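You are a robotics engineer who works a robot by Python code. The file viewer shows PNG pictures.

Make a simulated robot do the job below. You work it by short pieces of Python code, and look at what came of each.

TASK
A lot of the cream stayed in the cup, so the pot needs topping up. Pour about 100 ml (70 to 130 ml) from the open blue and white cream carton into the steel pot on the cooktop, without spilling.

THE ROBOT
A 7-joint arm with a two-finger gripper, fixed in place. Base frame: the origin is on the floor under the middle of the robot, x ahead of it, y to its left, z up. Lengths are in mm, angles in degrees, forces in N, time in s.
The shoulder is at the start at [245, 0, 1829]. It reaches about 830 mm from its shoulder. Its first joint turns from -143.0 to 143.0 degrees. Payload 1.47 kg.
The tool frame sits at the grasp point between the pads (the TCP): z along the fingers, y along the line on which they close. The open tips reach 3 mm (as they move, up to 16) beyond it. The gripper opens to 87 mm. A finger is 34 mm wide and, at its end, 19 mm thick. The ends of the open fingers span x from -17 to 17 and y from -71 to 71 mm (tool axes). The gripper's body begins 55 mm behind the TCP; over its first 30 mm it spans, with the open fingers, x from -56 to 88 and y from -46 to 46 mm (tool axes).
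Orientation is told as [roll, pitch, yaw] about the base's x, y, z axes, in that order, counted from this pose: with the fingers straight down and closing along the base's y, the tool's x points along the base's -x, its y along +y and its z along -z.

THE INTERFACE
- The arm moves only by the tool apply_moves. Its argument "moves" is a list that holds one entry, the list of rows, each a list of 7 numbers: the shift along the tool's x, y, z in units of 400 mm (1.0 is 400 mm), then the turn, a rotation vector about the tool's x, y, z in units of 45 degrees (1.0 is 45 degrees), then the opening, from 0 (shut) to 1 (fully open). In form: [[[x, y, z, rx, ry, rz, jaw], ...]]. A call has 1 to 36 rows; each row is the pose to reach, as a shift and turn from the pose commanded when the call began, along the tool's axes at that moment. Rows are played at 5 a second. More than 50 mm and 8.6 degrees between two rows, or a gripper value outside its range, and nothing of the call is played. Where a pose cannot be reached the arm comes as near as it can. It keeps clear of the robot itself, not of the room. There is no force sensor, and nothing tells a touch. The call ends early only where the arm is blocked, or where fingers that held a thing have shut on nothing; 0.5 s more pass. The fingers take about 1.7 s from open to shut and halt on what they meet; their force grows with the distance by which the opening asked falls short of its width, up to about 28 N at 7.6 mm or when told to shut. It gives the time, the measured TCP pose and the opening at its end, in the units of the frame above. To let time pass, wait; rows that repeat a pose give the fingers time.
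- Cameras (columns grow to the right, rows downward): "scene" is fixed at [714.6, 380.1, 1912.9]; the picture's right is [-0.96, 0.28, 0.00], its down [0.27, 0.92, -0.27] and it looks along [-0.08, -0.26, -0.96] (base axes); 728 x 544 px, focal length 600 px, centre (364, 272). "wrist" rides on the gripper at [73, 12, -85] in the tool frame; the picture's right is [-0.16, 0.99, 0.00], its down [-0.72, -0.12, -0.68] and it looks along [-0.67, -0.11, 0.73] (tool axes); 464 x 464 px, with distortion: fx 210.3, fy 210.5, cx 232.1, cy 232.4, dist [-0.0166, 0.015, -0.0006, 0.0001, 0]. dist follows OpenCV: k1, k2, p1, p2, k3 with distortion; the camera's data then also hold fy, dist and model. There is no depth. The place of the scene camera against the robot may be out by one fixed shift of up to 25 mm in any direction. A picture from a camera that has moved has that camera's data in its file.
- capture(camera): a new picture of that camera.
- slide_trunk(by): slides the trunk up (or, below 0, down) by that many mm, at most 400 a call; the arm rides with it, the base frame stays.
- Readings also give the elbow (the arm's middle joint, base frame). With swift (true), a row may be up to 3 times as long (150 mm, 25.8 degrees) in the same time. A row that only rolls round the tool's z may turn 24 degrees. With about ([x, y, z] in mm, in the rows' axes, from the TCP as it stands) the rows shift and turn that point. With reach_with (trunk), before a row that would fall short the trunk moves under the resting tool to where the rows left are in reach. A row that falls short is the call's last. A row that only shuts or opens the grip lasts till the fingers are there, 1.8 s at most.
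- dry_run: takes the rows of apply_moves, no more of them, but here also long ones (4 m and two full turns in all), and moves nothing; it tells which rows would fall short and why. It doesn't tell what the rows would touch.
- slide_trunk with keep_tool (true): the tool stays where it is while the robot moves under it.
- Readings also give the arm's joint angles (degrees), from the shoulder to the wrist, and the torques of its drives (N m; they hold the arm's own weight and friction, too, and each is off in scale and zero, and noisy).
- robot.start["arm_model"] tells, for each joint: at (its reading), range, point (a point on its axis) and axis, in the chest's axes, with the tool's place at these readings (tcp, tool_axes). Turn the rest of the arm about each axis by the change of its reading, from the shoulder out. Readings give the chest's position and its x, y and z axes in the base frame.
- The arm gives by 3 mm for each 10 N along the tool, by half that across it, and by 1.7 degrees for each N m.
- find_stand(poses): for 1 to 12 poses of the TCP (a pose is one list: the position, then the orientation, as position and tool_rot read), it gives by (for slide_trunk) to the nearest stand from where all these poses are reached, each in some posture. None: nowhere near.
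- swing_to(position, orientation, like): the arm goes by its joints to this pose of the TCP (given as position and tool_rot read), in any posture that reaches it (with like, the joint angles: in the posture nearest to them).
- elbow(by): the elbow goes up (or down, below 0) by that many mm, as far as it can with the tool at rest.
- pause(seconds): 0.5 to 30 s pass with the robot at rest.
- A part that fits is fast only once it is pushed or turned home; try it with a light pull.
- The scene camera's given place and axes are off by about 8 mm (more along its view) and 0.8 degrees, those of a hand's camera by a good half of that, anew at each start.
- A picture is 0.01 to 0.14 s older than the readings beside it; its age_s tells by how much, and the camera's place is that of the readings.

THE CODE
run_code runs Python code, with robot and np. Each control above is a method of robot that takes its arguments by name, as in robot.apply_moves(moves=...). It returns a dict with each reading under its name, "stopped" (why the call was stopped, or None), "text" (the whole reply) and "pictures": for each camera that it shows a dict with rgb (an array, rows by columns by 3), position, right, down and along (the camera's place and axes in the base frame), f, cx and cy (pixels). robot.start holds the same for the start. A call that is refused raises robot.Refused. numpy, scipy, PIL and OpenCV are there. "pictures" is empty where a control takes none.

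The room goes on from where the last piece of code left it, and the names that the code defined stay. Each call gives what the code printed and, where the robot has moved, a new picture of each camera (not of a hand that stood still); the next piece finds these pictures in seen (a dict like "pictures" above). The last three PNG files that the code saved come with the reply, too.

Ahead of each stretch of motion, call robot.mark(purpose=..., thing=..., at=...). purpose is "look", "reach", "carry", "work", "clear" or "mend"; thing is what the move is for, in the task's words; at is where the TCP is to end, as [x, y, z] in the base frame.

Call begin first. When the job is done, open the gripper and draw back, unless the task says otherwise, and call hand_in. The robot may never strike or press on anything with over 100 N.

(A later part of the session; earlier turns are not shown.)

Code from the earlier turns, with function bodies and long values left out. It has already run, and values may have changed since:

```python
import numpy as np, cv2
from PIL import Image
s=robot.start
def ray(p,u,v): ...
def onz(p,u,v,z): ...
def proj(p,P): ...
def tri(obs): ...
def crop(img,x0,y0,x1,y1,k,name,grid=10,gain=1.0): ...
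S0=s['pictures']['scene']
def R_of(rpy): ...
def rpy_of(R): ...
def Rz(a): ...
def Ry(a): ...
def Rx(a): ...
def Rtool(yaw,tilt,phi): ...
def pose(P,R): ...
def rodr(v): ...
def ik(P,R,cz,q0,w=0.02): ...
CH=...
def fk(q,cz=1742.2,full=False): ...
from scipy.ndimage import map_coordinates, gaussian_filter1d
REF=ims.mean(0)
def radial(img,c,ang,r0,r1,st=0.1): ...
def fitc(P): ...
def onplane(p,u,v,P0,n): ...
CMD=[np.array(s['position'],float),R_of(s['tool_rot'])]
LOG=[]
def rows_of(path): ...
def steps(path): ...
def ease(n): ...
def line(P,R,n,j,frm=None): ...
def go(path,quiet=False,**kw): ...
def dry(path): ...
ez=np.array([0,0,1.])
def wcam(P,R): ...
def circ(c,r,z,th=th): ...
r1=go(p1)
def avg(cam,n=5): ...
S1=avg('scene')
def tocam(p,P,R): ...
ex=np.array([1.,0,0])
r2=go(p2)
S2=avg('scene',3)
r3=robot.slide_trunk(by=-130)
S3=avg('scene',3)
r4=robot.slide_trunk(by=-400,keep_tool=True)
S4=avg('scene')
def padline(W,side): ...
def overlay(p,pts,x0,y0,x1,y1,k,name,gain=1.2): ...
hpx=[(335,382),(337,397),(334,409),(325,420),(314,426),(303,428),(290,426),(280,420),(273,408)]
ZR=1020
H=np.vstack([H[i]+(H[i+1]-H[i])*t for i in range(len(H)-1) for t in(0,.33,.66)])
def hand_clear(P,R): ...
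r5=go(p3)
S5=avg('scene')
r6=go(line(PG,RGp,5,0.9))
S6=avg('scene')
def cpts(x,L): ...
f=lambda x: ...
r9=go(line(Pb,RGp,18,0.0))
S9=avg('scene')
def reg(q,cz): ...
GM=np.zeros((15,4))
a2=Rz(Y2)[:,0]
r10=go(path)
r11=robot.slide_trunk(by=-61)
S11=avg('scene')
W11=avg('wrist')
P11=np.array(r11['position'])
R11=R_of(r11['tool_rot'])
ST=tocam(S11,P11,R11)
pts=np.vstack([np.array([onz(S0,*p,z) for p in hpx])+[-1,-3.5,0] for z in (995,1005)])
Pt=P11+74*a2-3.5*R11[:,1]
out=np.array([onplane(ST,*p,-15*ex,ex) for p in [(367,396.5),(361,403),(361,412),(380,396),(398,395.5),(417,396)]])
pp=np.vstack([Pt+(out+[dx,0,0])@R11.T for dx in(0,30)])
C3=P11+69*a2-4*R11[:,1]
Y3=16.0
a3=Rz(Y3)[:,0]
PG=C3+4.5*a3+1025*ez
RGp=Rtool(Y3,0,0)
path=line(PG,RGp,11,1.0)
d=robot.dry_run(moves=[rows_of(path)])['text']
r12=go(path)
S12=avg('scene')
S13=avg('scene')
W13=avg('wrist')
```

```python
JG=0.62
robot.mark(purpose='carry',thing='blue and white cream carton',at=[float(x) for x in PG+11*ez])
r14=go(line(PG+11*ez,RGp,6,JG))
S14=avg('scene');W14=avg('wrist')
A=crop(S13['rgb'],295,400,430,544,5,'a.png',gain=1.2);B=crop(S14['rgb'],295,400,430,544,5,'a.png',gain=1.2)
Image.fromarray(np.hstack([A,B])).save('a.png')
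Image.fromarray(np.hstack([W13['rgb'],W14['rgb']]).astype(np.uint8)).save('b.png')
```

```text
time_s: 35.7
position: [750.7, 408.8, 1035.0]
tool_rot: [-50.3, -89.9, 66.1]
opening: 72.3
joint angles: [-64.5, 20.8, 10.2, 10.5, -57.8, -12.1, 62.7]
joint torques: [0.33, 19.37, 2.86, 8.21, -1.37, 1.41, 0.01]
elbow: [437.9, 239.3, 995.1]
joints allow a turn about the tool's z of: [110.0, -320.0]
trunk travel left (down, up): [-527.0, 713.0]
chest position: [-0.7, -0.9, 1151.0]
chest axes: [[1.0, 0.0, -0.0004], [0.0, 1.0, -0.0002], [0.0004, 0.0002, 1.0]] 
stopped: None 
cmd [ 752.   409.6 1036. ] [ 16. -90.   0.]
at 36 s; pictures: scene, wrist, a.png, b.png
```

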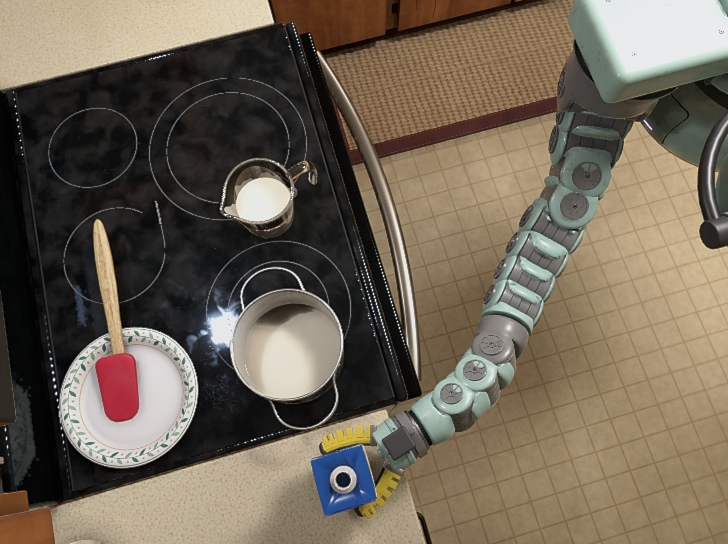

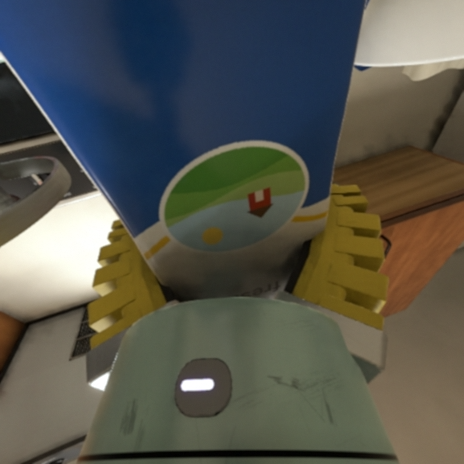

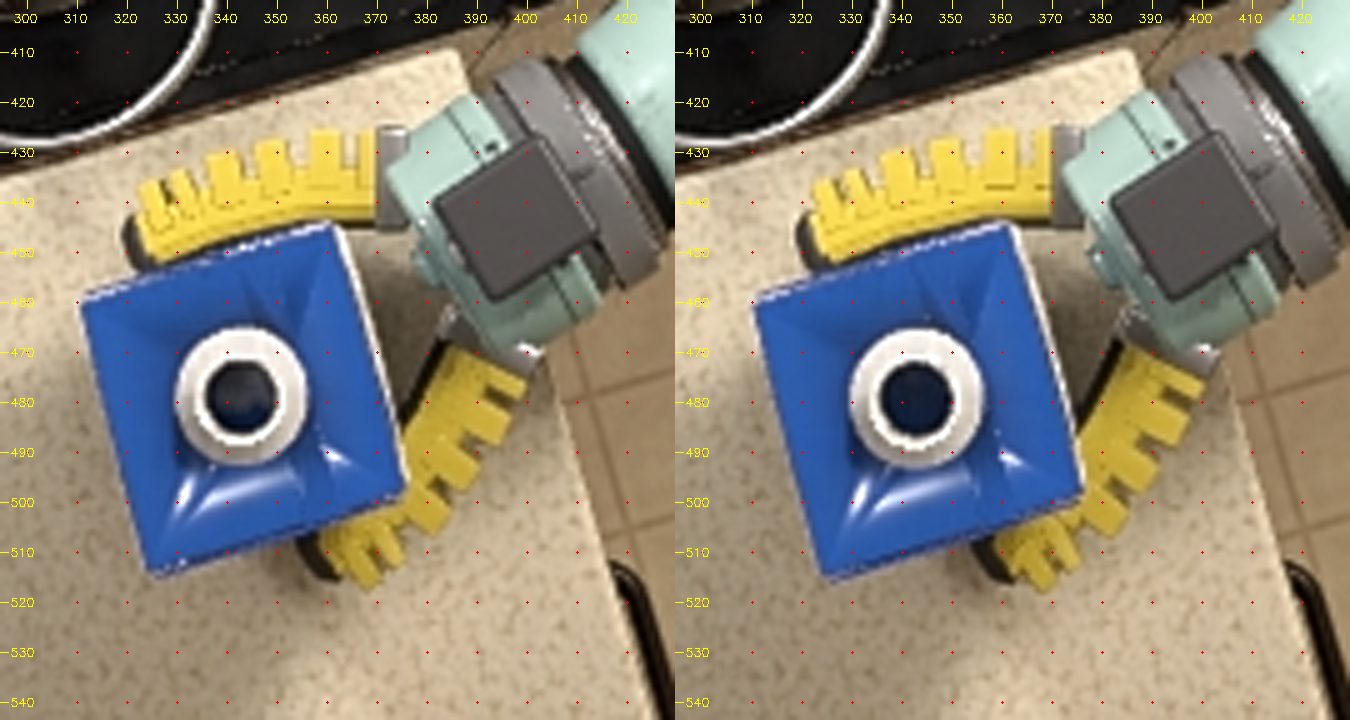

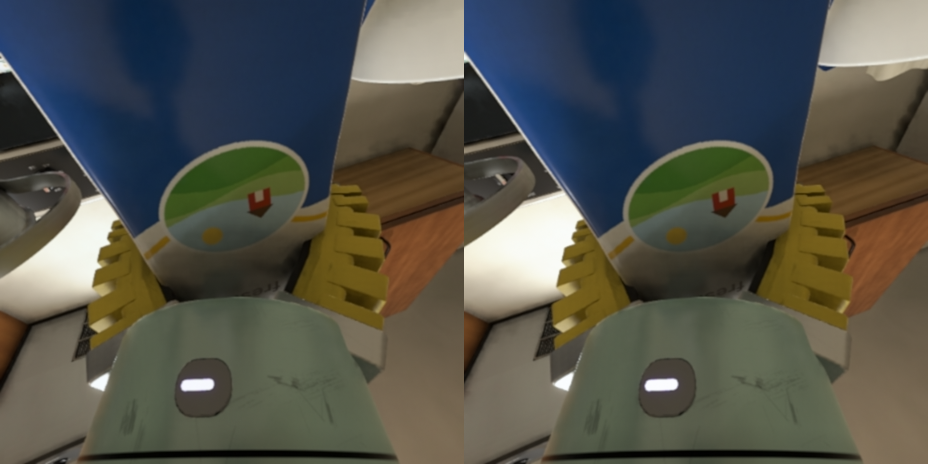

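```python
free=[s,r1,r2,r3,r4,r5,r6,r9,r10,r11,r12]
def regh(q):
    P,R,pts,axs=fk(np.array(q,float),0,True)
    coms=list((pts[:-1]+pts[1:])/2)+[P-70*R[:,2]]
    Y=np.zeros((15,15));J=np.zeros((15,6))
    for h in range(15):
        for l in range(h,15): Y[h,l]=axs[h]@np.cross((coms[l]-pts[h])/1000,[0,0,9.81])
        J[h,:3]=np.cross(axs[h],(P-pts[h])/1000);J[h,3:]=axs[h]
    return Y,J
jj=np.array([c[0] for c in CH])
Ms={'mean':np.array([(jj==j)/(jj==j).sum() for j in range(7)]),'first':np.eye(15)[[0,1,4,6,10,11,14]],'last':np.eye(15)[[0,3,5,9,10,13,14]]}
T=np.array([x['joint torques'] for x in free])
for nm,M in Ms.items():
    Ys=np.array([M@regh(x['joint angles'])[0]@GM for x in free])
    A=np.hstack([Ys.reshape(-1,4),np.tile(np.eye(7),(len(free),1))]);m=np.linalg.lstsq(A,T.ravel(),rcond=None)[0]
    res=(T.ravel()-A@m).reshape(-1,7);print(nm,m.round(2),res.std(0).round(2))
    Y,J=regh(r14['joint angles']);dT=np.array(r14['joint torques'])-M@Y@GM@m[:4]-m[4:]
    print('  lever',(M@J)[:,2].round(3),'dT',dT.round(2),'F',(dT/(M@J)[:,2])[1:6].round(1),'vs r12',((dT-res[-1])/(M@J)[:,2])[1:6].round(1))
    print(res[:,1:6].round(2).T)
```

```text
mean [ 0.58  0.21  0.39  0.73  0.06  0.93  0.06 -1.59  0.02 -0.3  -0.  ] [0.21 0.37 0.19 0.39 0.13 0.17 0.03]
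code33:19: RuntimeWarning: divide by zero encountered in divide
  print('  lever',(M@J)[:,2].round(3),'dT',dT.round(2),'F',(dT/(M@J)[:,2])[1:6].round(1),'vs r12',((dT-res[-1])/(M@J)[:,2])[1:6].round(1))
  lever [ 0.     0.566  0.129  0.403 -0.122  0.104 -0.   ] dT [ 0.27  5.02  0.99  3.89 -0.54  1.01  0.01] F [8.9 7.7 9.7 4.5 9.7] vs r12 [7.9 6.1 9.9 3.3 8.5]
[[ 0.01  0.19 -0.31  0.09 -0.87  0.27  0.01  0.38 -0.16 -0.17  0.56]
 [-0.05  0.08  0.04 -0.05 -0.03 -0.11  0.33 -0.44  0.13 -0.11  0.2 ]
 [ 0.73  0.66 -0.53 -0.14  0.24  0.21 -0.26 -0.3  -0.27 -0.22 -0.12]
 [-0.02  0.06  0.03  0.13 -0.08  0.18  0.06  0.16 -0.14 -0.24 -0.15]
 [-0.2  -0.33  0.24  0.17 -0.18  0.06  0.13  0.04 -0.06  0.02  0.12]]
first [ 1.07 -0.15  0.37  0.69  0.06  2.08  0.42 -1.85  0.04 -0.63 -0.  ] [0.21 0.5  0.29 0.47 0.17 0.31 0.03]
  lever [ 0.     0.588  0.13   0.471 -0.122  0.124 -0.   ] dT [ 0.27  5.    0.95  3.83 -0.61  1.07  0.01] F [8.5 7.3 8.1 5.  8.6] vs r12 [7.6 6.  8.5 3.3 6.9]
[[ 0.05  0.14 -0.36  0.05 -1.37  0.36  0.1   0.5   0.   -0.03  0.55]
 [ 0.05  0.64  0.07 -0.04 -0.02 -0.28  0.04 -0.64  0.11 -0.1   0.17]
 [ 1.02  0.86 -0.44 -0.06 -0.02  0.11 -0.34 -0.39 -0.31 -0.27 -0.17]
 [-0.04  0.06  0.07  0.17 -0.08  0.23  0.11  0.21 -0.2  -0.31 -0.21]
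 [-0.44 -0.54  0.42  0.34 -0.36  0.1   0.27  0.09 -0.09  0.    0.21]]
last [ 0.6   0.39  0.4   0.81  0.06  0.08 -0.06 -0.28 -0.01 -0.   -0.  ] [0.21 0.3  0.2  0.28 0.07 0.05 0.03]
  lever [ 0.     0.54   0.127  0.334 -0.122  0.083 -0.   ] dT [ 0.27  5.04  0.92  4.08 -0.43  0.95  0.01] F [ 9.3  7.2 12.2  3.5 11.4] vs r12 [ 8.3  6.2 12.   3.3 11. ]
[[ 0.03  0.2  -0.3   0.09 -0.47  0.2  -0.06  0.3  -0.28 -0.28  0.58]
 [ 0.06 -0.13  0.04 -0.04 -0.   -0.03  0.47 -0.34  0.06 -0.21  0.13]
 [ 0.2   0.18 -0.65 -0.26  0.26  0.45 -0.02 -0.06 -0.11 -0.07  0.07]
 [ 0.02  0.05 -0.05  0.05 -0.08  0.11 -0.01  0.09 -0.02 -0.12 -0.03]
 [-0.03 -0.14  0.05 -0.01  0.03  0.02  0.    0.   -0.01  0.06  0.03]]
at 36 s; pictures: none, as the robot has not moved
```

```python
PC=np.array([786.4,210.7]);PR=81.2;MLMM=np.pi*PR**2/1000
ZS=np.arange(900,975,0.5);PSI=np.arange(-130,50,0.5)
GRID=proj(S0,np.array([[PC[0]+PR*np.cos(np.radians(p)),PC[1]+PR*np.sin(np.radians(p)),z] for p in PSI for z in ZS]))
MX=GRID[:,0].reshape(len(PSI),-1).astype(np.float32);MY=GRID[:,1].reshape(len(PSI),-1).astype(np.float32)
def unwrap(img):
    g=np.asarray(img[270:420,215:360],float).mean(2)
    return map_coordinates(g,[MY-270,MX-215],order=3)
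def levels(img,z0=932):
    U=unwrap(img).reshape(-1,30,len(ZS)).mean(1);D=np.gradient(U,axis=1);out=[];con=[]
    for d,u in zip(D,U):
        w=abs(ZS-z0)<12;i=np.argmax(abs(d)*w);d=d*np.sign(d[i])
        m=(abs(ZS-ZS[i])<8)*np.clip(d-0.4*d[i],0,None)
        out.append((m*ZS).sum()/m.sum());con.append(u[i+14]-u[i-14])
    return np.array(out),np.array(con)
np.set_printoptions(linewidth=200,suppress=True)
print(MLMM,PSI.reshape(-1,30).mean(1))
for nm,p in dict(S0=dict(rgb=REF),S1=S1,S2=S2,S3=S3,S4=S4,S5=S5,S6=S6,S9=S9,S11=S11,S12=S12,S14=S14).items():
    z,c=levels(p['rgb']);print(nm,z.round(1),c.round())
# carton in the tool frame
P14=np.array(r14['position']);R14=R_of(r14['tool_rot'])
cs=[(310.2,460.3),(362,444.3),(376.2,499.3),(324.5,515.3)]
Pc=np.array([onz(S14,*c,1136) for c in cs]);OFF=C3[:2]-np.array([744.9,416.2]);print(OFF)
print(((Pc+np.r_[OFF,0]-P14)@R14).round(1),((Pc.mean(0)+np.r_[OFF,0]-P14)@R14).round(1))
```

```text
20.71390266588509 [-122.75 -107.75  -92.75  -77.75  -62.75  -47.75  -32.75  -17.75   -2.75   12.25   27.25   42.25]
S0 [931.5 929.4 930.5 930.6 930.7 931.3 931.5 930.3 930.7 929.4 932.3 921.8] [50. 55. 56. 51. 50. 38. 36. 25. 27. 26. 22. -7.]
S1 [931.5 929.4 930.5 930.6 930.6 931.  931.3 930.6 931.3 930.5 932.1 921.8] [50. 55. 56. 50. 49. 44. 41. 32. 36. 27. 23. -7.]
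S2 [931.4 929.2 930.4 930.5 930.6 931.  931.3 930.7 931.1 930.6 932.2 922.5] [51. 56. 57. 51. 49. 43. 41. 39. 41. 30. 20. -7.]
S3 [931.4 929.3 930.4 930.5 930.7 930.9 931.2 930.5 930.8 929.6 932.7 923.2] [51. 56. 57. 50. 48. 42. 45. 43. 43. 33. 17. -7.]
S4 [931.4 929.2 930.4 930.4 930.7 930.9 931.  930.5 930.8 930.2 932.4 923.3] [52. 59. 62. 57. 52. 50. 55. 50. 44. 35. 17. -7.]
S5 [931.5 929.3 930.4 930.4 930.9 927.4 929.6 924.1 920.  936.3 932.1 942. ] [ 52.  57.  59.  58.  47. -15. -11.  -4.  23. -16.   5.   4.]
S6 [931.4 929.3 930.3 930.4 930.8 927.  928.1 933.6 920.1 936.5 923.8 925.9] [ 53.  61.  67.  64.  51. -11.  -8.   6.  21. -15.  -2.  -3.]
S9 [931.4 929.3 930.4 930.4 930.9 927.6 929.3 923.1 920.  936.2 915.9 941.4] [ 52.  57.  60.  58.  45. -16. -11.  -4.  22. -17.   1.   3.]
S11 [931.4 929.2 930.3 930.3 930.9 926.4 927.4 933.6 920.1 936.5 922.7 925.9] [ 54.  63.  70.  66.  53. -11.  -7.   6.  21. -15.  -3.  -4.]
S12 [931.4 929.2 930.3 930.3 930.9 926.5 927.1 933.5 920.1 936.5 923.9 925.9] [ 54.  63.  70.  66.  53. -10.  -8.   6.  21. -14.  -3.  -4.]
S14 [931.4 929.2 930.3 930.3 930.9 926.5 927.6 933.8 920.1 936.5 923.3 925.9] [ 54.  63.  70.  66.  53. -10.  -7.   6.  21. -15.  -3.  -4.]
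[ 2.72984649 -7.82239085]
[[-101.   -42.6   26.1]
 [-100.9  -24.6  -38.3]
 [-101.    39.1  -18.7]
 [-101.1   21.1   43.9]] [-101.    -1.7    3.3]
at 36 s; pictures: none, as the robot has not moved
```

```python
POT=np.array([788.5,206.5]);H2=H+[1,-4.5,3]
POTP=np.vstack([circ(POT,86,z,np.linspace(0,2*np.pi,180)) for z in np.arange(1021,910,-10)]+[H2,H2-10*ez])
SP=np.array([-115,-1.7,3.3])
Rq=Rx(17)
def clear(P,R):
    L=(POTP-P)@R;Lc=(L-[0,SP[1],SP[2]]);ax=np.maximum(0,np.maximum(-103-Lc[:,0],Lc[:,0]-114))
    cyl=np.hypot(np.maximum(0,np.hypot(Lc[:,1],Lc[:,2])-40),ax).min()
    Lq=Lc@Rq;box=np.sqrt(ax**2+np.maximum(0,abs(Lq[:,1])-34)**2+np.maximum(0,abs(Lq[:,2])-34)**2).min()
    d=hand_clear(P,R);d['carton']=int(min(cyl,box));return d
BOX=np.array([Rq@[x,i*34,j*34]+[0,SP[1],SP[2]] for x in np.linspace(-101,114,12) for i in(-1,1) for j in(-1,1)])
def ppose(psi,t,back,h):
    R=Rtool(psi,t,0);u=Rz(psi-90)[:,0]
    return np.r_[POT,ZR+h]-back*u-R@SP,R
for psi in (40,50):
  for back in (44,52):
    out=[]
    for t in (30,40,45,50,55,60,65,70,75,80,85,90):
        h=260
        while min(clear(*ppose(psi,t,back,h-2)).values())>=12:h-=2
        out.append((t,h,int(ppose(psi,t,back,h)[0][2])))
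    print(psi,back,out)
xs=np.linspace(-38,38,381);ww=2*np.sqrt(np.maximum(0,38**2-xs**2))*0.2
def vmax(t,Hc=210,nl=15,rl=10):
    hh=np.clip(Hc+nl+(xs-rl)*np.tan(np.radians(min(t,89.9))),0,Hc);return (hh*ww).sum()/1000
print([(t,int(vmax(t))) for t in (0,30,40,50,55,60,65,70,72,74,76,78,80,82,84,86,88,90)])
ims=[]
for psi in (40,50):
    P,R=ppose(psi,62,48,95)
    pts=np.vstack([P+BOX@R.T,P+R@SP])+[-2.5,6,0]
    ims.append(overlay(S14,np.vstack([pts,circ(PC,PR,931,np.radians(np.arange(-130,-54,15)))]),220,270,400,440,4,'a.png'))
Image.fromarray(np.hstack(ims)).save('a.png')
```

```text
40 44 [(30, 206, 1127), (40, 156, 1088), (45, 152, 1091), (50, 136, 1083), (55, 124, 1079), (60, 112, 1075), (65, 96, 1068), (70, 74, 1056), (75, 68, 1059), (80, 64, 1065), (85, 60, 1071), (90, 56, 1077)]
40 52 [(30, 192, 1113), (40, 156, 1088), (45, 144, 1083), (50, 130, 1077), (55, 118, 1073), (60, 102, 1065), (65, 76, 1048), (70, 72, 1054), (75, 66, 1057), (80, 62, 1063), (85, 60, 1071), (90, 56, 1077)]
50 44 [(30, 180, 1101), (40, 156, 1088), (45, 152, 1091), (50, 136, 1083), (55, 124, 1079), (60, 112, 1075), (65, 80, 1052), (70, 74, 1056), (75, 68, 1059), (80, 64, 1065), (85, 60, 1071), (90, 56, 1077)]
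50 52 [(30, 166, 1087), (40, 156, 1088), (45, 144, 1083), (50, 130, 1077), (55, 118, 1073), (60, 82, 1045), (65, 76, 1048), (70, 72, 1054), (75, 66, 1057), (80, 62, 1063), (85, 60, 1071), (90, 56, 1077)]
[(0, 952), (30, 946), (40, 934), (50, 915), (55, 901), (60, 883), (65, 858), (70, 821), (72, 801), (74, 775), (76, 742), (78, 699), (80, 644), (82, 582), (84, 517), (86, 450), (88, 384), (90, 321)]
at 36 s; pictures: a.png
```

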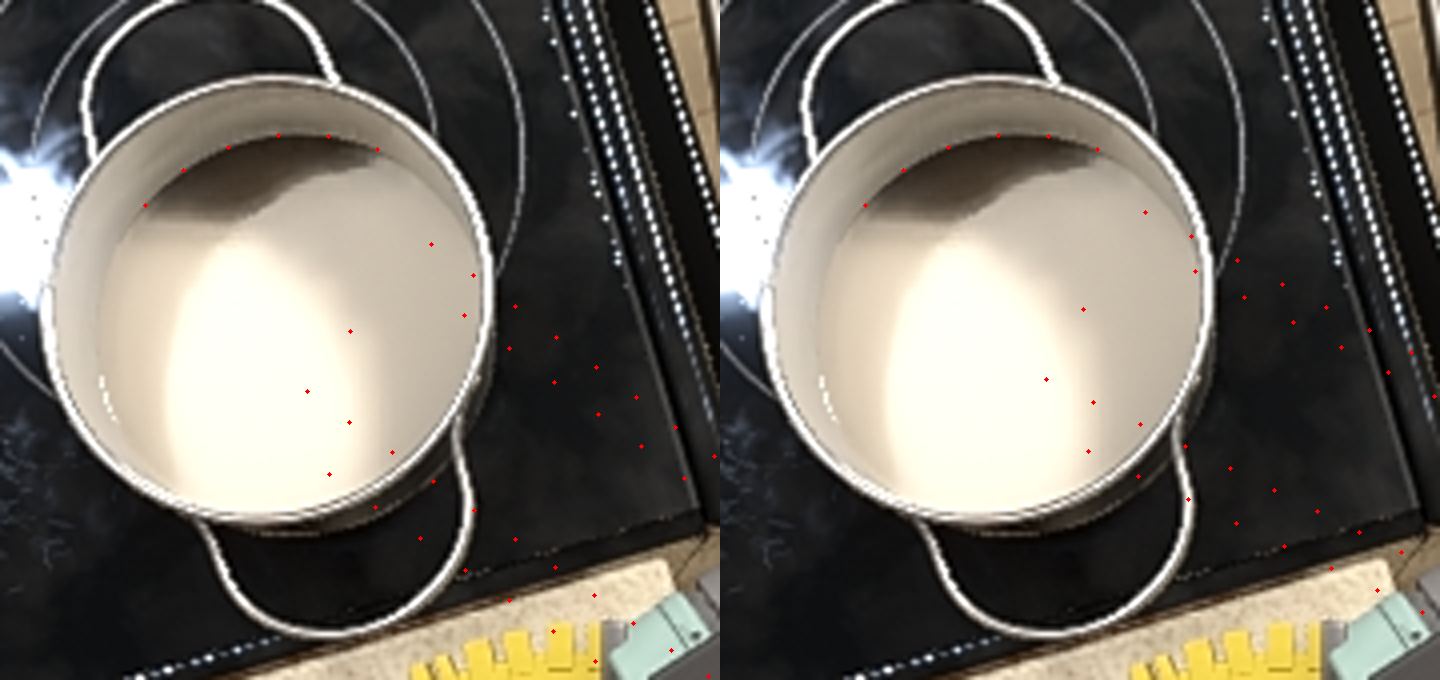

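```python
PSIp=50;BACK=49
HT=([35,40,45,50,55,60,65,70,75,80,85,90,100],[168,157,145,130,114,97,83,74,69,65,62,59,55])
def pp(t):
    P,R=ppose(PSIp,t,BACK,np.interp(t,*HT));return (P,R,JG)
print([(t,min(clear(*pp(t)[:2]).values())) for t in range(35,95,5)])
def carry(P0,psi0,t1,n):
    P3=pp(t1)[0];A_=P0+[-32,0,16];B_=P3+[-30,45,-2];out=[]
    for u in ease(n):
        P=(1-u)**3*P0+3*u*(1-u)**2*A_+3*u*u*(1-u)*B_+u**3*P3
        t=t1*np.clip((u-0.3)/0.7,0,1)**1.4
        out.append((P,Rtool(psi0+(PSIp-psi0)*u,t,0),JG))
    return out
path=carry(CMD[0].copy(),Y3,38,20)
for P,R,j in path:
    print(P.round(),round(np.degrees(np.arccos(-R[2,0])),1),clear(P,R),'spout r',round(np.linalg.norm((P+R@SP)[:2]-POT)),'low',round((P+BOX@R.T)[:,2].min()))
dry(path+[pp(t) for t in range(44,93,6)])
```

```text
[(35, 21), (40, 13), (45, 11), (50, 10), (55, 7), (60, 15), (65, 17), (70, 14), (75, 14), (80, 14), (85, 15), (90, 15)]
[ 751.  410. 1036.] 0.0 {'cam': 99, 'fing': 19, 'body': 54, 'block': 78, 'carton': 38} spout r 205 low 922
[ 750.  409. 1037.] 0.0 {'cam': 99, 'fing': 20, 'body': 55, 'block': 78, 'carton': 38} spout r 205 low 923
[ 747.  409. 1039.] 0.0 {'cam': 100, 'fing': 21, 'body': 56, 'block': 79, 'carton': 38} spout r 205 low 925
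[ 742.  407. 1041.] 0.0 {'cam': 100, 'fing': 23, 'body': 57, 'block': 81, 'carton': 38} spout r 205 low 927
[ 737.  405. 1044.] 0.0 {'cam': 100, 'fing': 25, 'body': 59, 'block': 82, 'carton': 37} spout r 204 low 930
[ 730.  400. 1048.] 0.0 {'cam': 100, 'fing': 28, 'body': 61, 'block': 84, 'carton': 35} spout r 201 low 934
[ 723.  394. 1053.] 0.0 {'cam': 100, 'fing': 31, 'body': 64, 'block': 87, 'carton': 32} spout r 197 low 939
[ 715.  385. 1058.] 0.8 {'cam': 100, 'fing': 35, 'body': 66, 'block': 90, 'carton': 28} spout r 190 low 943
[ 707.  374. 1064.] 3.3 {'cam': 102, 'fing': 37, 'body': 70, 'block': 93, 'carton': 25} spout r 179 low 947
[ 700.  363. 1069.] 6.6 {'cam': 106, 'fing': 38, 'body': 69, 'block': 93, 'carton': 24} spout r 165 low 951
[ 693.  350. 1075.] 10.4 {'cam': 110, 'fing': 34, 'body': 66, 'block': 90, 'carton': 23} spout r 150 low 954
[ 689.  337. 1079.] 14.7 {'cam': 109, 'fing': 31, 'body': 63, 'block': 88, 'carton': 23} spout r 134 low 958
[ 686.  325. 1083.] 19.0 {'cam': 107, 'fing': 28, 'body': 61, 'block': 85, 'carton': 25} spout r 117 low 961
[ 685.  313. 1087.] 23.3 {'cam': 106, 'fing': 25, 'body': 58, 'block': 82, 'carton': 27} spout r 102 low 964
[ 686.  304. 1089.] 27.4 {'cam': 104, 'fing': 22, 'body': 55, 'block': 79, 'carton': 28} spout r 87 low 967
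[ 687.  296. 1090.] 30.9 {'cam': 102, 'fing': 20, 'body': 52, 'block': 76, 'carton': 29} spout r 74 low 970
[ 689.  290. 1091.] 33.9 {'cam': 99, 'fing': 19, 'body': 49, 'block': 73, 'carton': 29} spout r 64 low 972
[ 692.  285. 1092.] 36.2 {'cam': 98, 'fing': 17, 'body': 47, 'block': 71, 'carton': 29} spout r 56 low 974
[ 693.  283. 1092.] 37.5 {'cam': 96, 'fing': 17, 'body': 45, 'block': 70, 'carton': 29} spout r 51 low 974
[ 694.  282. 1092.] 38.0 {'cam': 96, 'fing': 16, 'body': 45, 'block': 69, 'carton': 29} spout r 49 low 975
(np.float64(15.0761816713991), np.float64(6.000000000000021)) every row is in reach
at 36 s; pictures: scene, wrist
```

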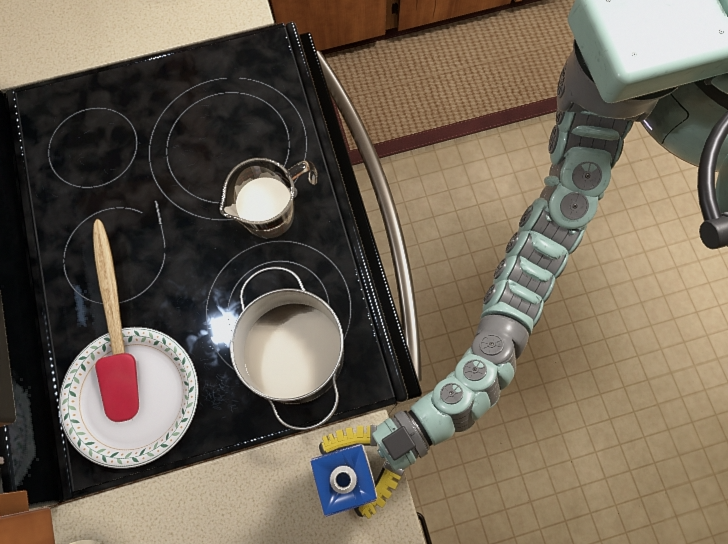

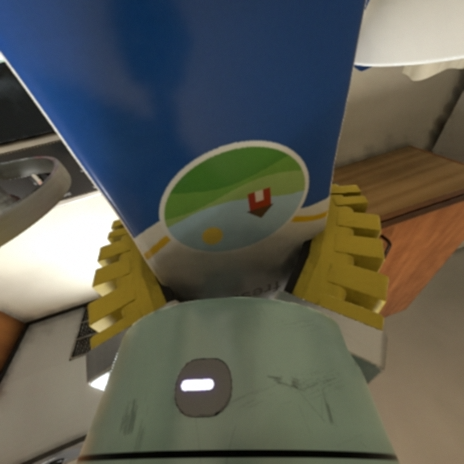

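```python
HT=([35,40,45,50,55,60,65,70,75,80,85,90,100],[168,157,146,132,117,99,83,74,69,65,62,59,55])
def carry(P0,psi0,t1,n):
    P3=pp(t1)[0];A_=P0+[-32,0,16];B_=P3+[-32,42,-2];out=[]
    for u in ease(n):
        P=(1-u)**3*P0+3*u*(1-u)**2*A_+3*u*u*(1-u)*B_+u**3*P3
        t=t1*np.clip((u-0.3)/0.7,0,1)**1.7
        out.append((P,Rtool(psi0+(PSIp-psi0)*u,t,0),JG))
    return out
path=carry(CMD[0].copy(),Y3,35,20)
print(min(min(clear(P,R).values()) for P,R,j in path))
assert min(min(clear(P,R).values()) for P,R,j in path)>=14
robot.mark(purpose='carry',thing='blue and white cream carton',at=[float(x) for x in path[-1][0]])
r15=go(path)
S15=avg('scene');W15=avg('wrist')
print(levels(S15['rgb']))
P=np.array(r15['position']);R=R_of(r15['tool_rot'])
overlay(S15,np.vstack([P+BOX[:4]@R.T,P+R@SP])+[-2.5,6,0],220,270,440,450,5,'a.png',gain=1.1)
Image.fromarray(np.hstack([W14['rgb'],W15['rgb']]).astype(np.uint8)).save('b.png')
```

```text
16
time_s: 40.1
position: [695.3, 277.3, 1093.9]
tool_rot: [90.3, -55.1, -40.2]
opening: 72.3
joint angles: [-16.5, 12.3, -2.5, 28.8, 33.1, -22.7, 16.6]
joint torques: [0.16, 16.53, -1.87, 6.53, 0.81, 2.77, 0.08]
elbow: [476.5, 81.6, 959.6]
joints allow a turn about the tool's z of: [190.0, -210.0]
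trunk travel left (down, up): [-527.0, 713.0]
chest position: [-0.7, -0.9, 1150.9]
chest axes: [[1.0, 0.0, -0.0004], [0.0, 1.0, -0.0003], [0.0004, 0.0003, 1.0]] 
stopped: None 
cmd [ 697.2  278.8 1094.8] [ 90. -55. -40.]
(array([930.84834434, 929.21054813, 930.31344549, 930.31851514, 930.87843906, 926.61839777, 927.77280059, 933.14991981, 920.05847536, 936.50373756, 926.04379717, 926.12337209]), array([ 43.13911206,  63.79108717,  68.72929224,  66.88278481,  53.84151637,  -9.50054126,  -6.52931002,   7.09965201,  21.71872187, -14.49357838,  -2.05695052,  -3.07863514]))
at 40 s; pictures: scene, wrist, a.png, b.png
```

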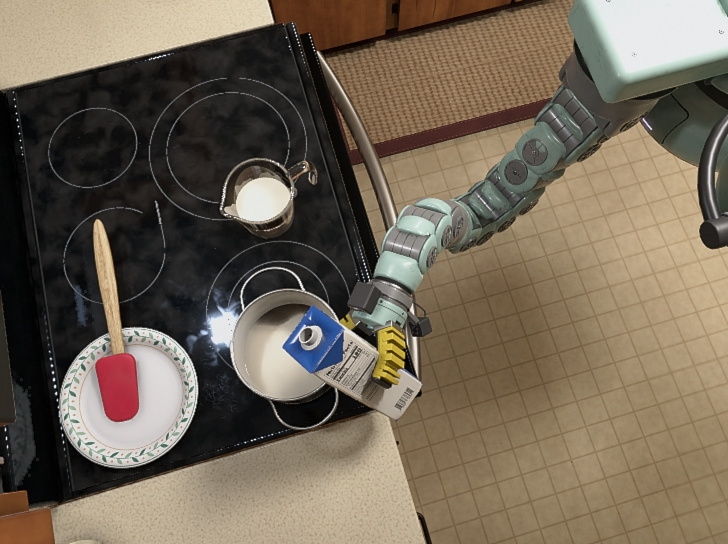

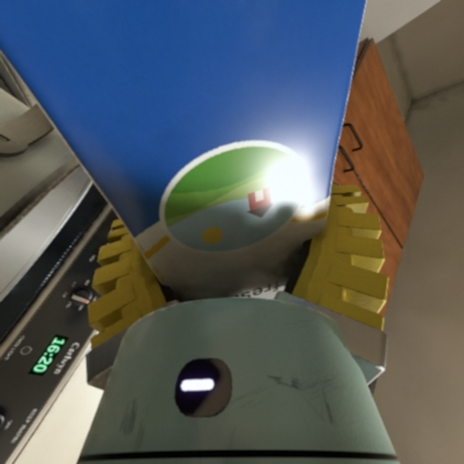

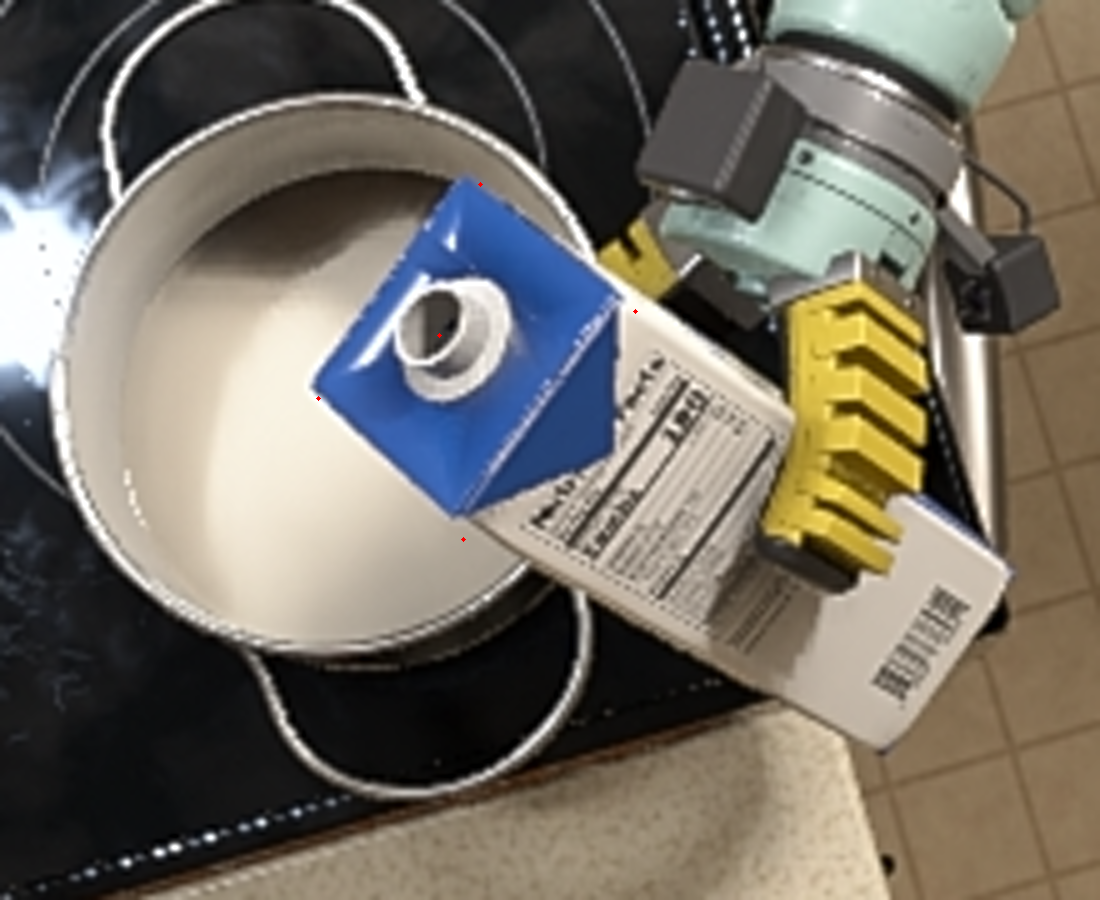

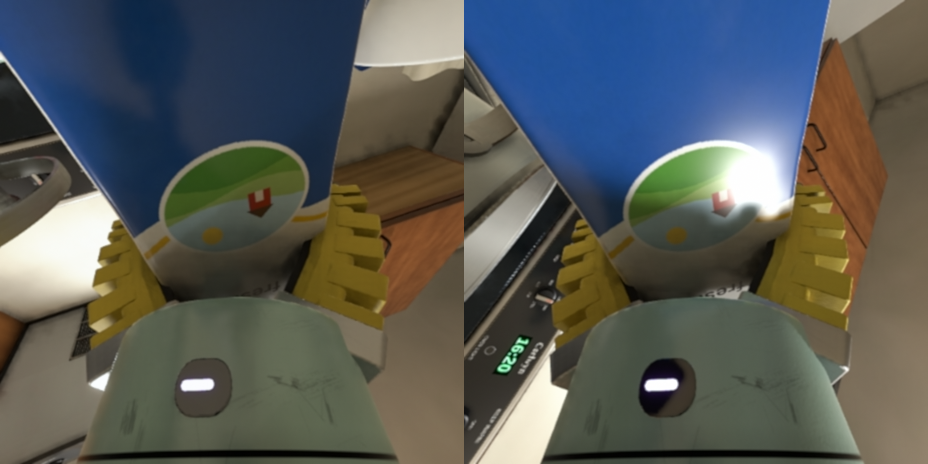

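```python
import time
Z0=levels(S15['rgb'])[0];TILT=35.0;FR=[];HIST=[]
def gauge(r):
    c=robot.capture(camera='scene');im=c['pictures']['scene']['rgb']
    dz=(levels(im)[0]-Z0)[:5];V=float(np.median(dz[1:])*MLMM)
    FR.append((TILT,V,im));HIST.append((r['time_s'],TILT,V))
    print(r['time_s'],'tilt',round(TILT,1),'V',round(V,1),dz.round(2),r['opening'],r['joint torques'])
    return V
def tilt_to(t,n):
    global TILT
    r=go([pp(x) for x in np.linspace(TILT,t,n+1)[1:]],quiet=True);TILT=float(t);return r
TS=np.arange(30,90,.1);VS=np.array([vmax(t) for t in TS])
def t_for(dv): return float(np.interp(-(vmax(TILT)-dv),-VS,TS))
def back():
    n=int(np.ceil((TILT-40)/7.0));ts=list(np.linspace(TILT,40,n+1)[1:])+[36.5,35]
    r=go([pp(x) for x in ts],quiet=True);globals()['TILT']=35.0;return r
def flow(t_dry):
    for it in range(25):
        (ta,_,Va),(tb,_,V)=HIST[-2],HIST[-1];Q=max(0,(V-Va)/max(tb-ta,.4))
        if V+Q*0.95>=99 or V<-10: break
        room=V+150-(vmax(t_dry)-vmax(TILT))
        if Q<15 and room>10 and TILT<89: r=tilt_to(t_for(min(room,28 if V<70 else 16)),2)
        else: r=robot.pause(seconds=0.5)
        gauge(r)
        if r['stopped'] or r['opening']<70: break
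    gauge(back())
def search(ts):
    for t,n in ts:
        t_dry=HIST[-2][1] if len(HIST)>1 else 35
        r=tilt_to(t,n);V=gauge(r)
        if r['stopped'] or r['opening']<70: gauge(back());return
        if abs(V)>5: flow(t_dry);return
def sheet(frs,name):
    tiles=[]
    for t,V,im in frs:
        A=cv2.resize(im[275:425,222:400],None,fx=2.5,fy=2.5,interpolation=cv2.INTER_CUBIC);cv2.putText(A,f'{t:.0f} {V:.0f}ml',(5,20),0,.7,(255,255,0),2);tiles.append(A)
    while len(tiles)%3:tiles.append(tiles[0]*0)
    Image.fromarray(np.vstack([np.hstack(tiles[i:i+3]) for i in range(0,len(tiles),3)])).save(name)
robot.mark(purpose='work',thing='cream into the steel pot',at=[float(x) for x in pp(72)[0]])
search([(49,5),(57,3),(63,3)])
sheet(FR[-12:],'a.png')
```

```text
41.5 tilt 49.0 V 0.1 [ 0.54 -0.03  0.04  0.09 -0.08] 72.3 [0.57, 16.09, -2.23, 6.53, 0.82, 3.0, 0.19]
42.6 tilt 57.0 V -0.5 [ 0.54 -0.04 -0.03  0.01 -0.02] 72.3 [-0.25, 15.0, -2.31, 6.78, 1.01, 2.59, 0.15]
43.6 tilt 63.0 V -0.3 [ 0.56 -0.02 -0.01  0.06 -0.06] 72.3 [0.04, 15.72, -2.34, 6.86, 1.14, 2.61, 0.19]
at 44 s; pictures: scene, wrist, a.png
```

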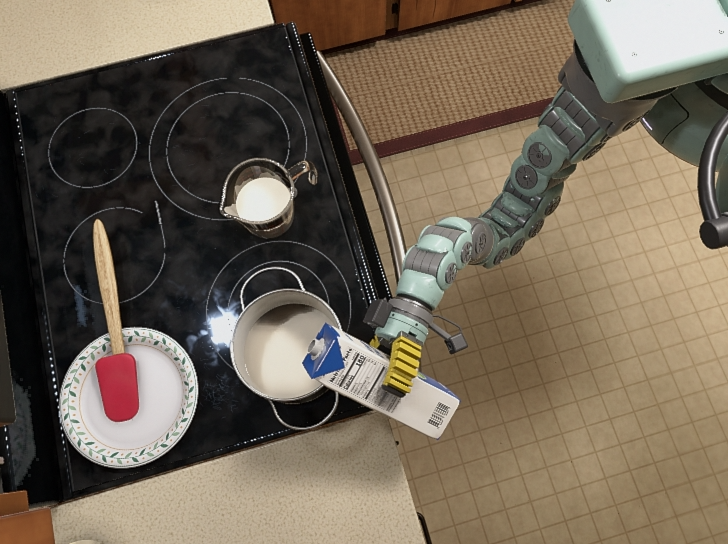

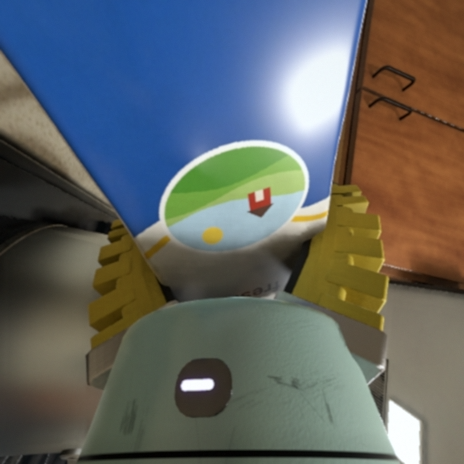

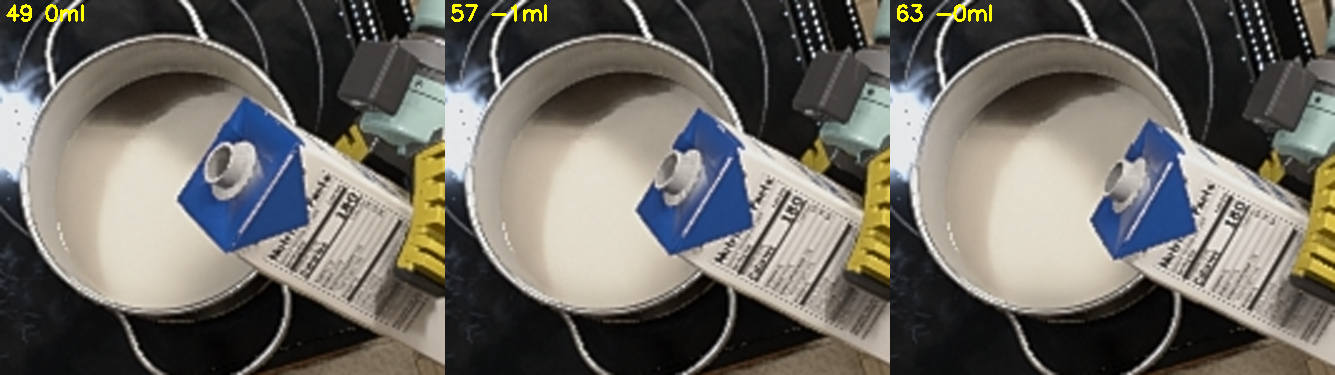

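```python
HT=([35,40,45,50,55,60,65,70,75,80,85,90,100],[168,157,146,132,117,99,83,75,69,64,61,58,54])
def pp(t):
    P,R=ppose(PSIp,t,np.interp(t,[64,76],[49,41]),np.interp(t,*HT));return (P,R,JG)
cl=[min(clear(*pp(t)[:2]).values()) for t in range(63,91,3)];print(cl);assert min(cl)>=10
print(levels(seen['scene']['rgb'])[0][:5]-Z0[:5])
search([(69,3),(73,2),(75.5,2)])
sheet(FR[3:][-12:],'a.png')
```

```text
[20, 16, 14, 13, 12, 12, 12, 13, 14, 14]
[ 0.63211996 -0.02632711 -0.02891207  0.02305452 -0.06529519]
44.6 tilt 69.0 V -0.1 [ 0.55 -0.04  0.04  0.07 -0.05] 72.3 [-0.03, 15.93, -2.64, 6.34, 1.29, 2.54, 0.13]
45.7 tilt 73.0 V -0.8 [ 0.6  -0.07 -0.01  0.02 -0.06] 72.3 [0.31, 15.13, -3.12, 6.58, 1.39, 2.52, 0.12]
46.5 tilt 75.5 V -0.6 [ 0.57 -0.04 -0.02  0.03 -0.08] 72.3 [-0.29, 15.28, -2.86, 6.27, 1.46, 2.47, 0.09]
at 47 s; pictures: scene, wrist, a.png
```

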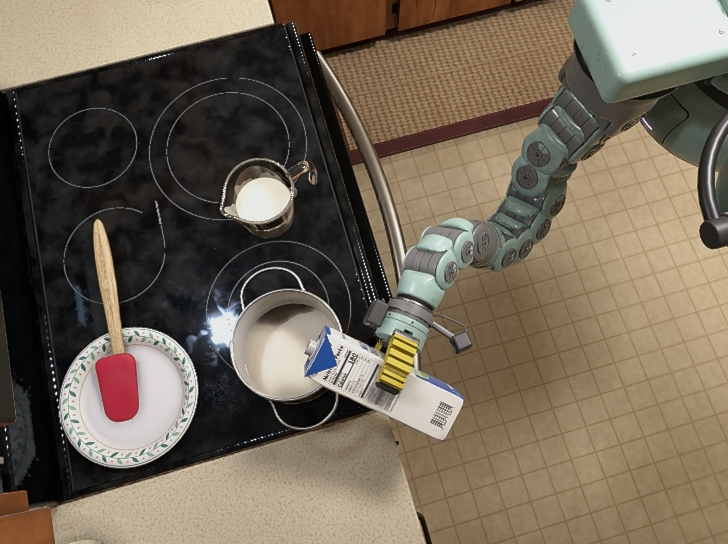

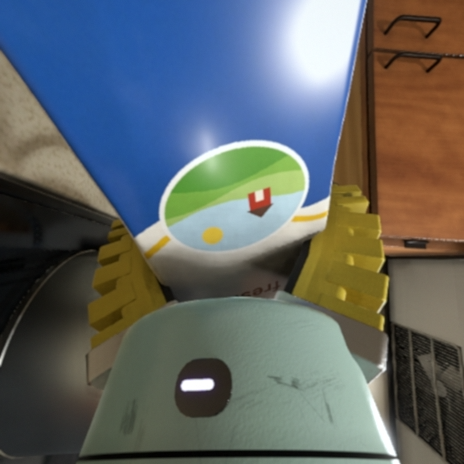

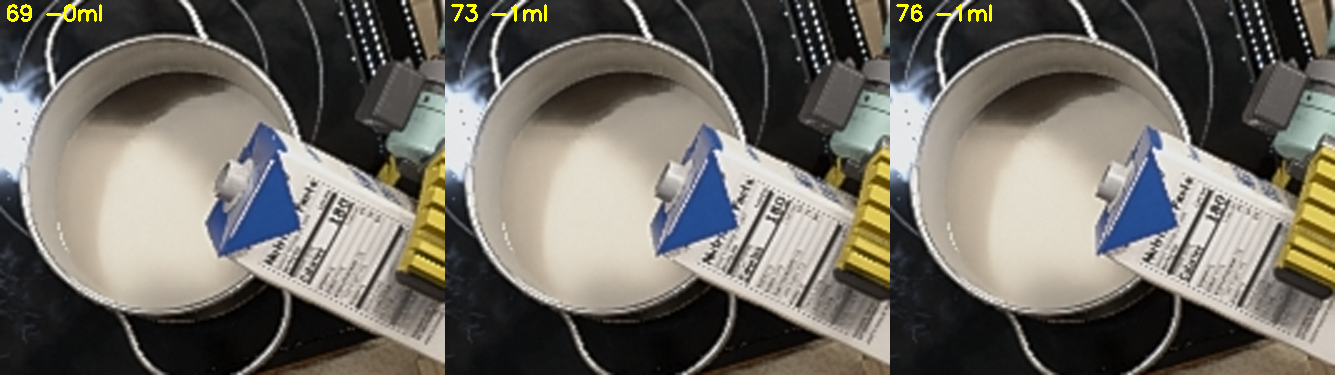

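```python
print(levels(seen['scene']['rgb'])[0][:5]-Z0[:5])
k=len(FR)
search([(77.4,2),(79,2),(80.4,2)])
sheet(FR[k:][-12:],'a.png')
```

```text
[ 0.55858915 -0.03480172 -0.01929067  0.07070128 -0.06619022]
47.4 tilt 77.4 V -0.5 [ 0.54 -0.06  0.03  0.01 -0.08] 72.3 [0.04, 15.22, -3.27, 6.31, 1.42, 2.49, 0.11]
48.1 tilt 79.0 V -0.6 [ 0.5  -0.05 -0.01  0.04 -0.07] 72.3 [0.17, 15.02, -2.99, 5.86, 1.37, 2.42, 0.13]
48.7 tilt 80.4 V 0.4 [ 0.5   0.04  0.    0.05 -0.07] 72.3 [0.64, 14.6, -2.96, 5.83, 1.34, 2.35, 0.12]
at 49 s; pictures: scene, wrist, a.png
```

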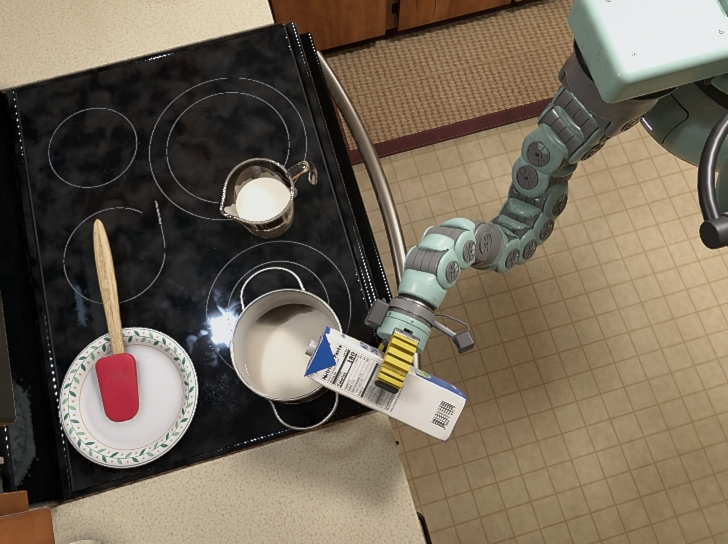

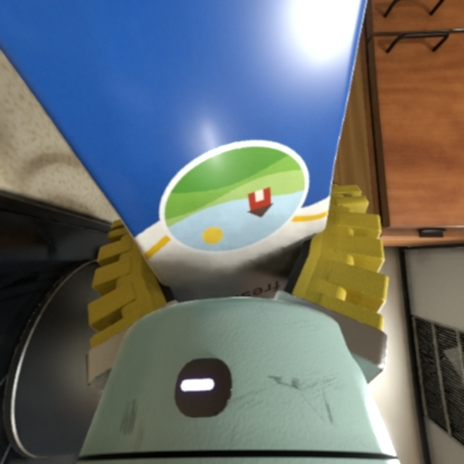

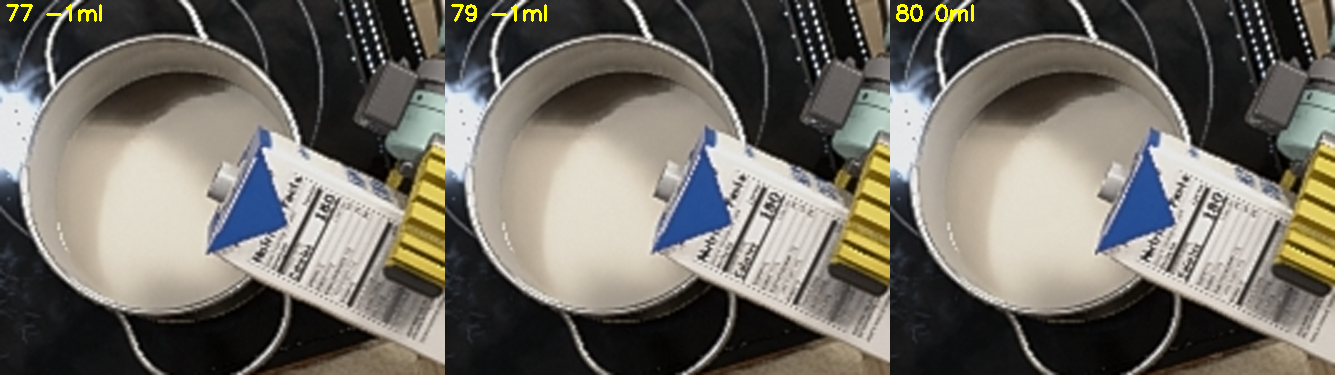

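```python
M=Ms['last'];Ys=np.array([M@regh(x['joint angles'])[0]@GM for x in free])
A=np.hstack([Ys.reshape(-1,4),np.tile(np.eye(7),(len(free),1))]);mm=np.linalg.lstsq(A,T.ravel(),rcond=None)[0]
def weigh(x):
    Y,J=regh(x['joint angles']);dT=np.array(x['joint torques'])-M@Y@GM@mm[:4]-mm[4:]
    Jm=(Ms['mean']@J)[:,2:5];w=1/np.array([.2,.35,.2,.3,.1,.08,.03])
    return np.linalg.lstsq(Jm*w[:,None],dT*w,rcond=None)[0].round(2),dT.round(2)
for x in LOG[-11:]: print(x['time_s'],round(np.degrees(np.arccos(-R_of(x['tool_rot'])[2,0])),1),x['joint angles'],*weigh(x))
S16=avg('scene');print(levels(S16['rgb'])[0][:5]-Z0[:5])
crop(S16['rgb'],225,285,350,410,8,'a.png',grid=0)
crop(np.clip(128+5*(S16['rgb']-FR[4][2]),0,255),200,250,480,480,4,'b.png',grid=0)
```

```text
35.7 0.1 [-64.5, 20.8, 10.2, 10.5, -57.8, -12.1, 62.7] [10.36 -0.18  0.78] [ 0.27  5.04  0.92  4.08 -0.43  0.95  0.01]
40.1 34.9 [-16.5, 12.3, -2.5, 28.8, 33.1, -22.7, 16.6] [11.9  -0.57  0.57] [ 0.1   5.03 -0.77  3.74  0.29  1.81  0.08]
41.5 48.7 [-19.0, 10.8, -5.3, 29.7, 26.9, -22.7, 28.2] [10.94 -0.17  0.37] [ 0.51  4.98 -0.93  3.66  0.23  2.06  0.19]
42.6 57.0 [-19.5, 9.9, -7.9, 29.9, 23.7, -22.5, 32.7] [10.31 -0.35  0.47] [-0.31  4.12 -0.78  3.87  0.32  1.67  0.15]
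43.6 63.0 [-19.7, 9.2, -9.8, 29.8, 21.7, -22.2, 35.4] [12.26 -0.65  0.76] [-0.02  4.98 -0.63  3.9   0.37  1.72  0.19]
44.6 68.7 [-19.3, 9.0, -11.9, 30.0, 19.5, -22.5, 38.7] [12.57 -0.75  0.78] [-0.09  5.3  -0.76  3.47  0.45  1.67  0.13]
45.7 72.7 [-18.5, 9.1, -13.4, 29.9, 18.1, -22.8, 41.0] [11.09 -0.46  0.53] [ 0.25  4.51 -1.1   3.78  0.5   1.66  0.12]
46.5 75.5 [-18.1, 9.1, -14.4, 29.9, 17.1, -22.9, 42.7] [11.09 -0.52  0.53] [-0.35  4.69 -0.76  3.52  0.54  1.62  0.09]
47.4 77.2 [-18.0, 9.2, -15.1, 29.9, 16.2, -23.1, 43.8] [11.21 -0.51  0.55] [-0.02  4.63 -1.11  3.61  0.48  1.65  0.11]
48.1 78.9 [-17.9, 9.2, -15.7, 30.0, 15.4, -23.3, 44.9] [10.39 -0.45  0.52] [ 0.11  4.46 -0.8   3.21  0.41  1.58  0.13]
48.7 80.5 [-17.9, 9.2, -16.4, 30.0, 14.6, -23.3, 46.0] [ 9.56 -0.37  0.44] [ 0.58  4.06 -0.72  3.22  0.36  1.52  0.12]
[ 0.55604478 -0.01173396 -0.00286974  0.06211093 -0.05051256]
at 49 s; pictures: a.png, b.png
```

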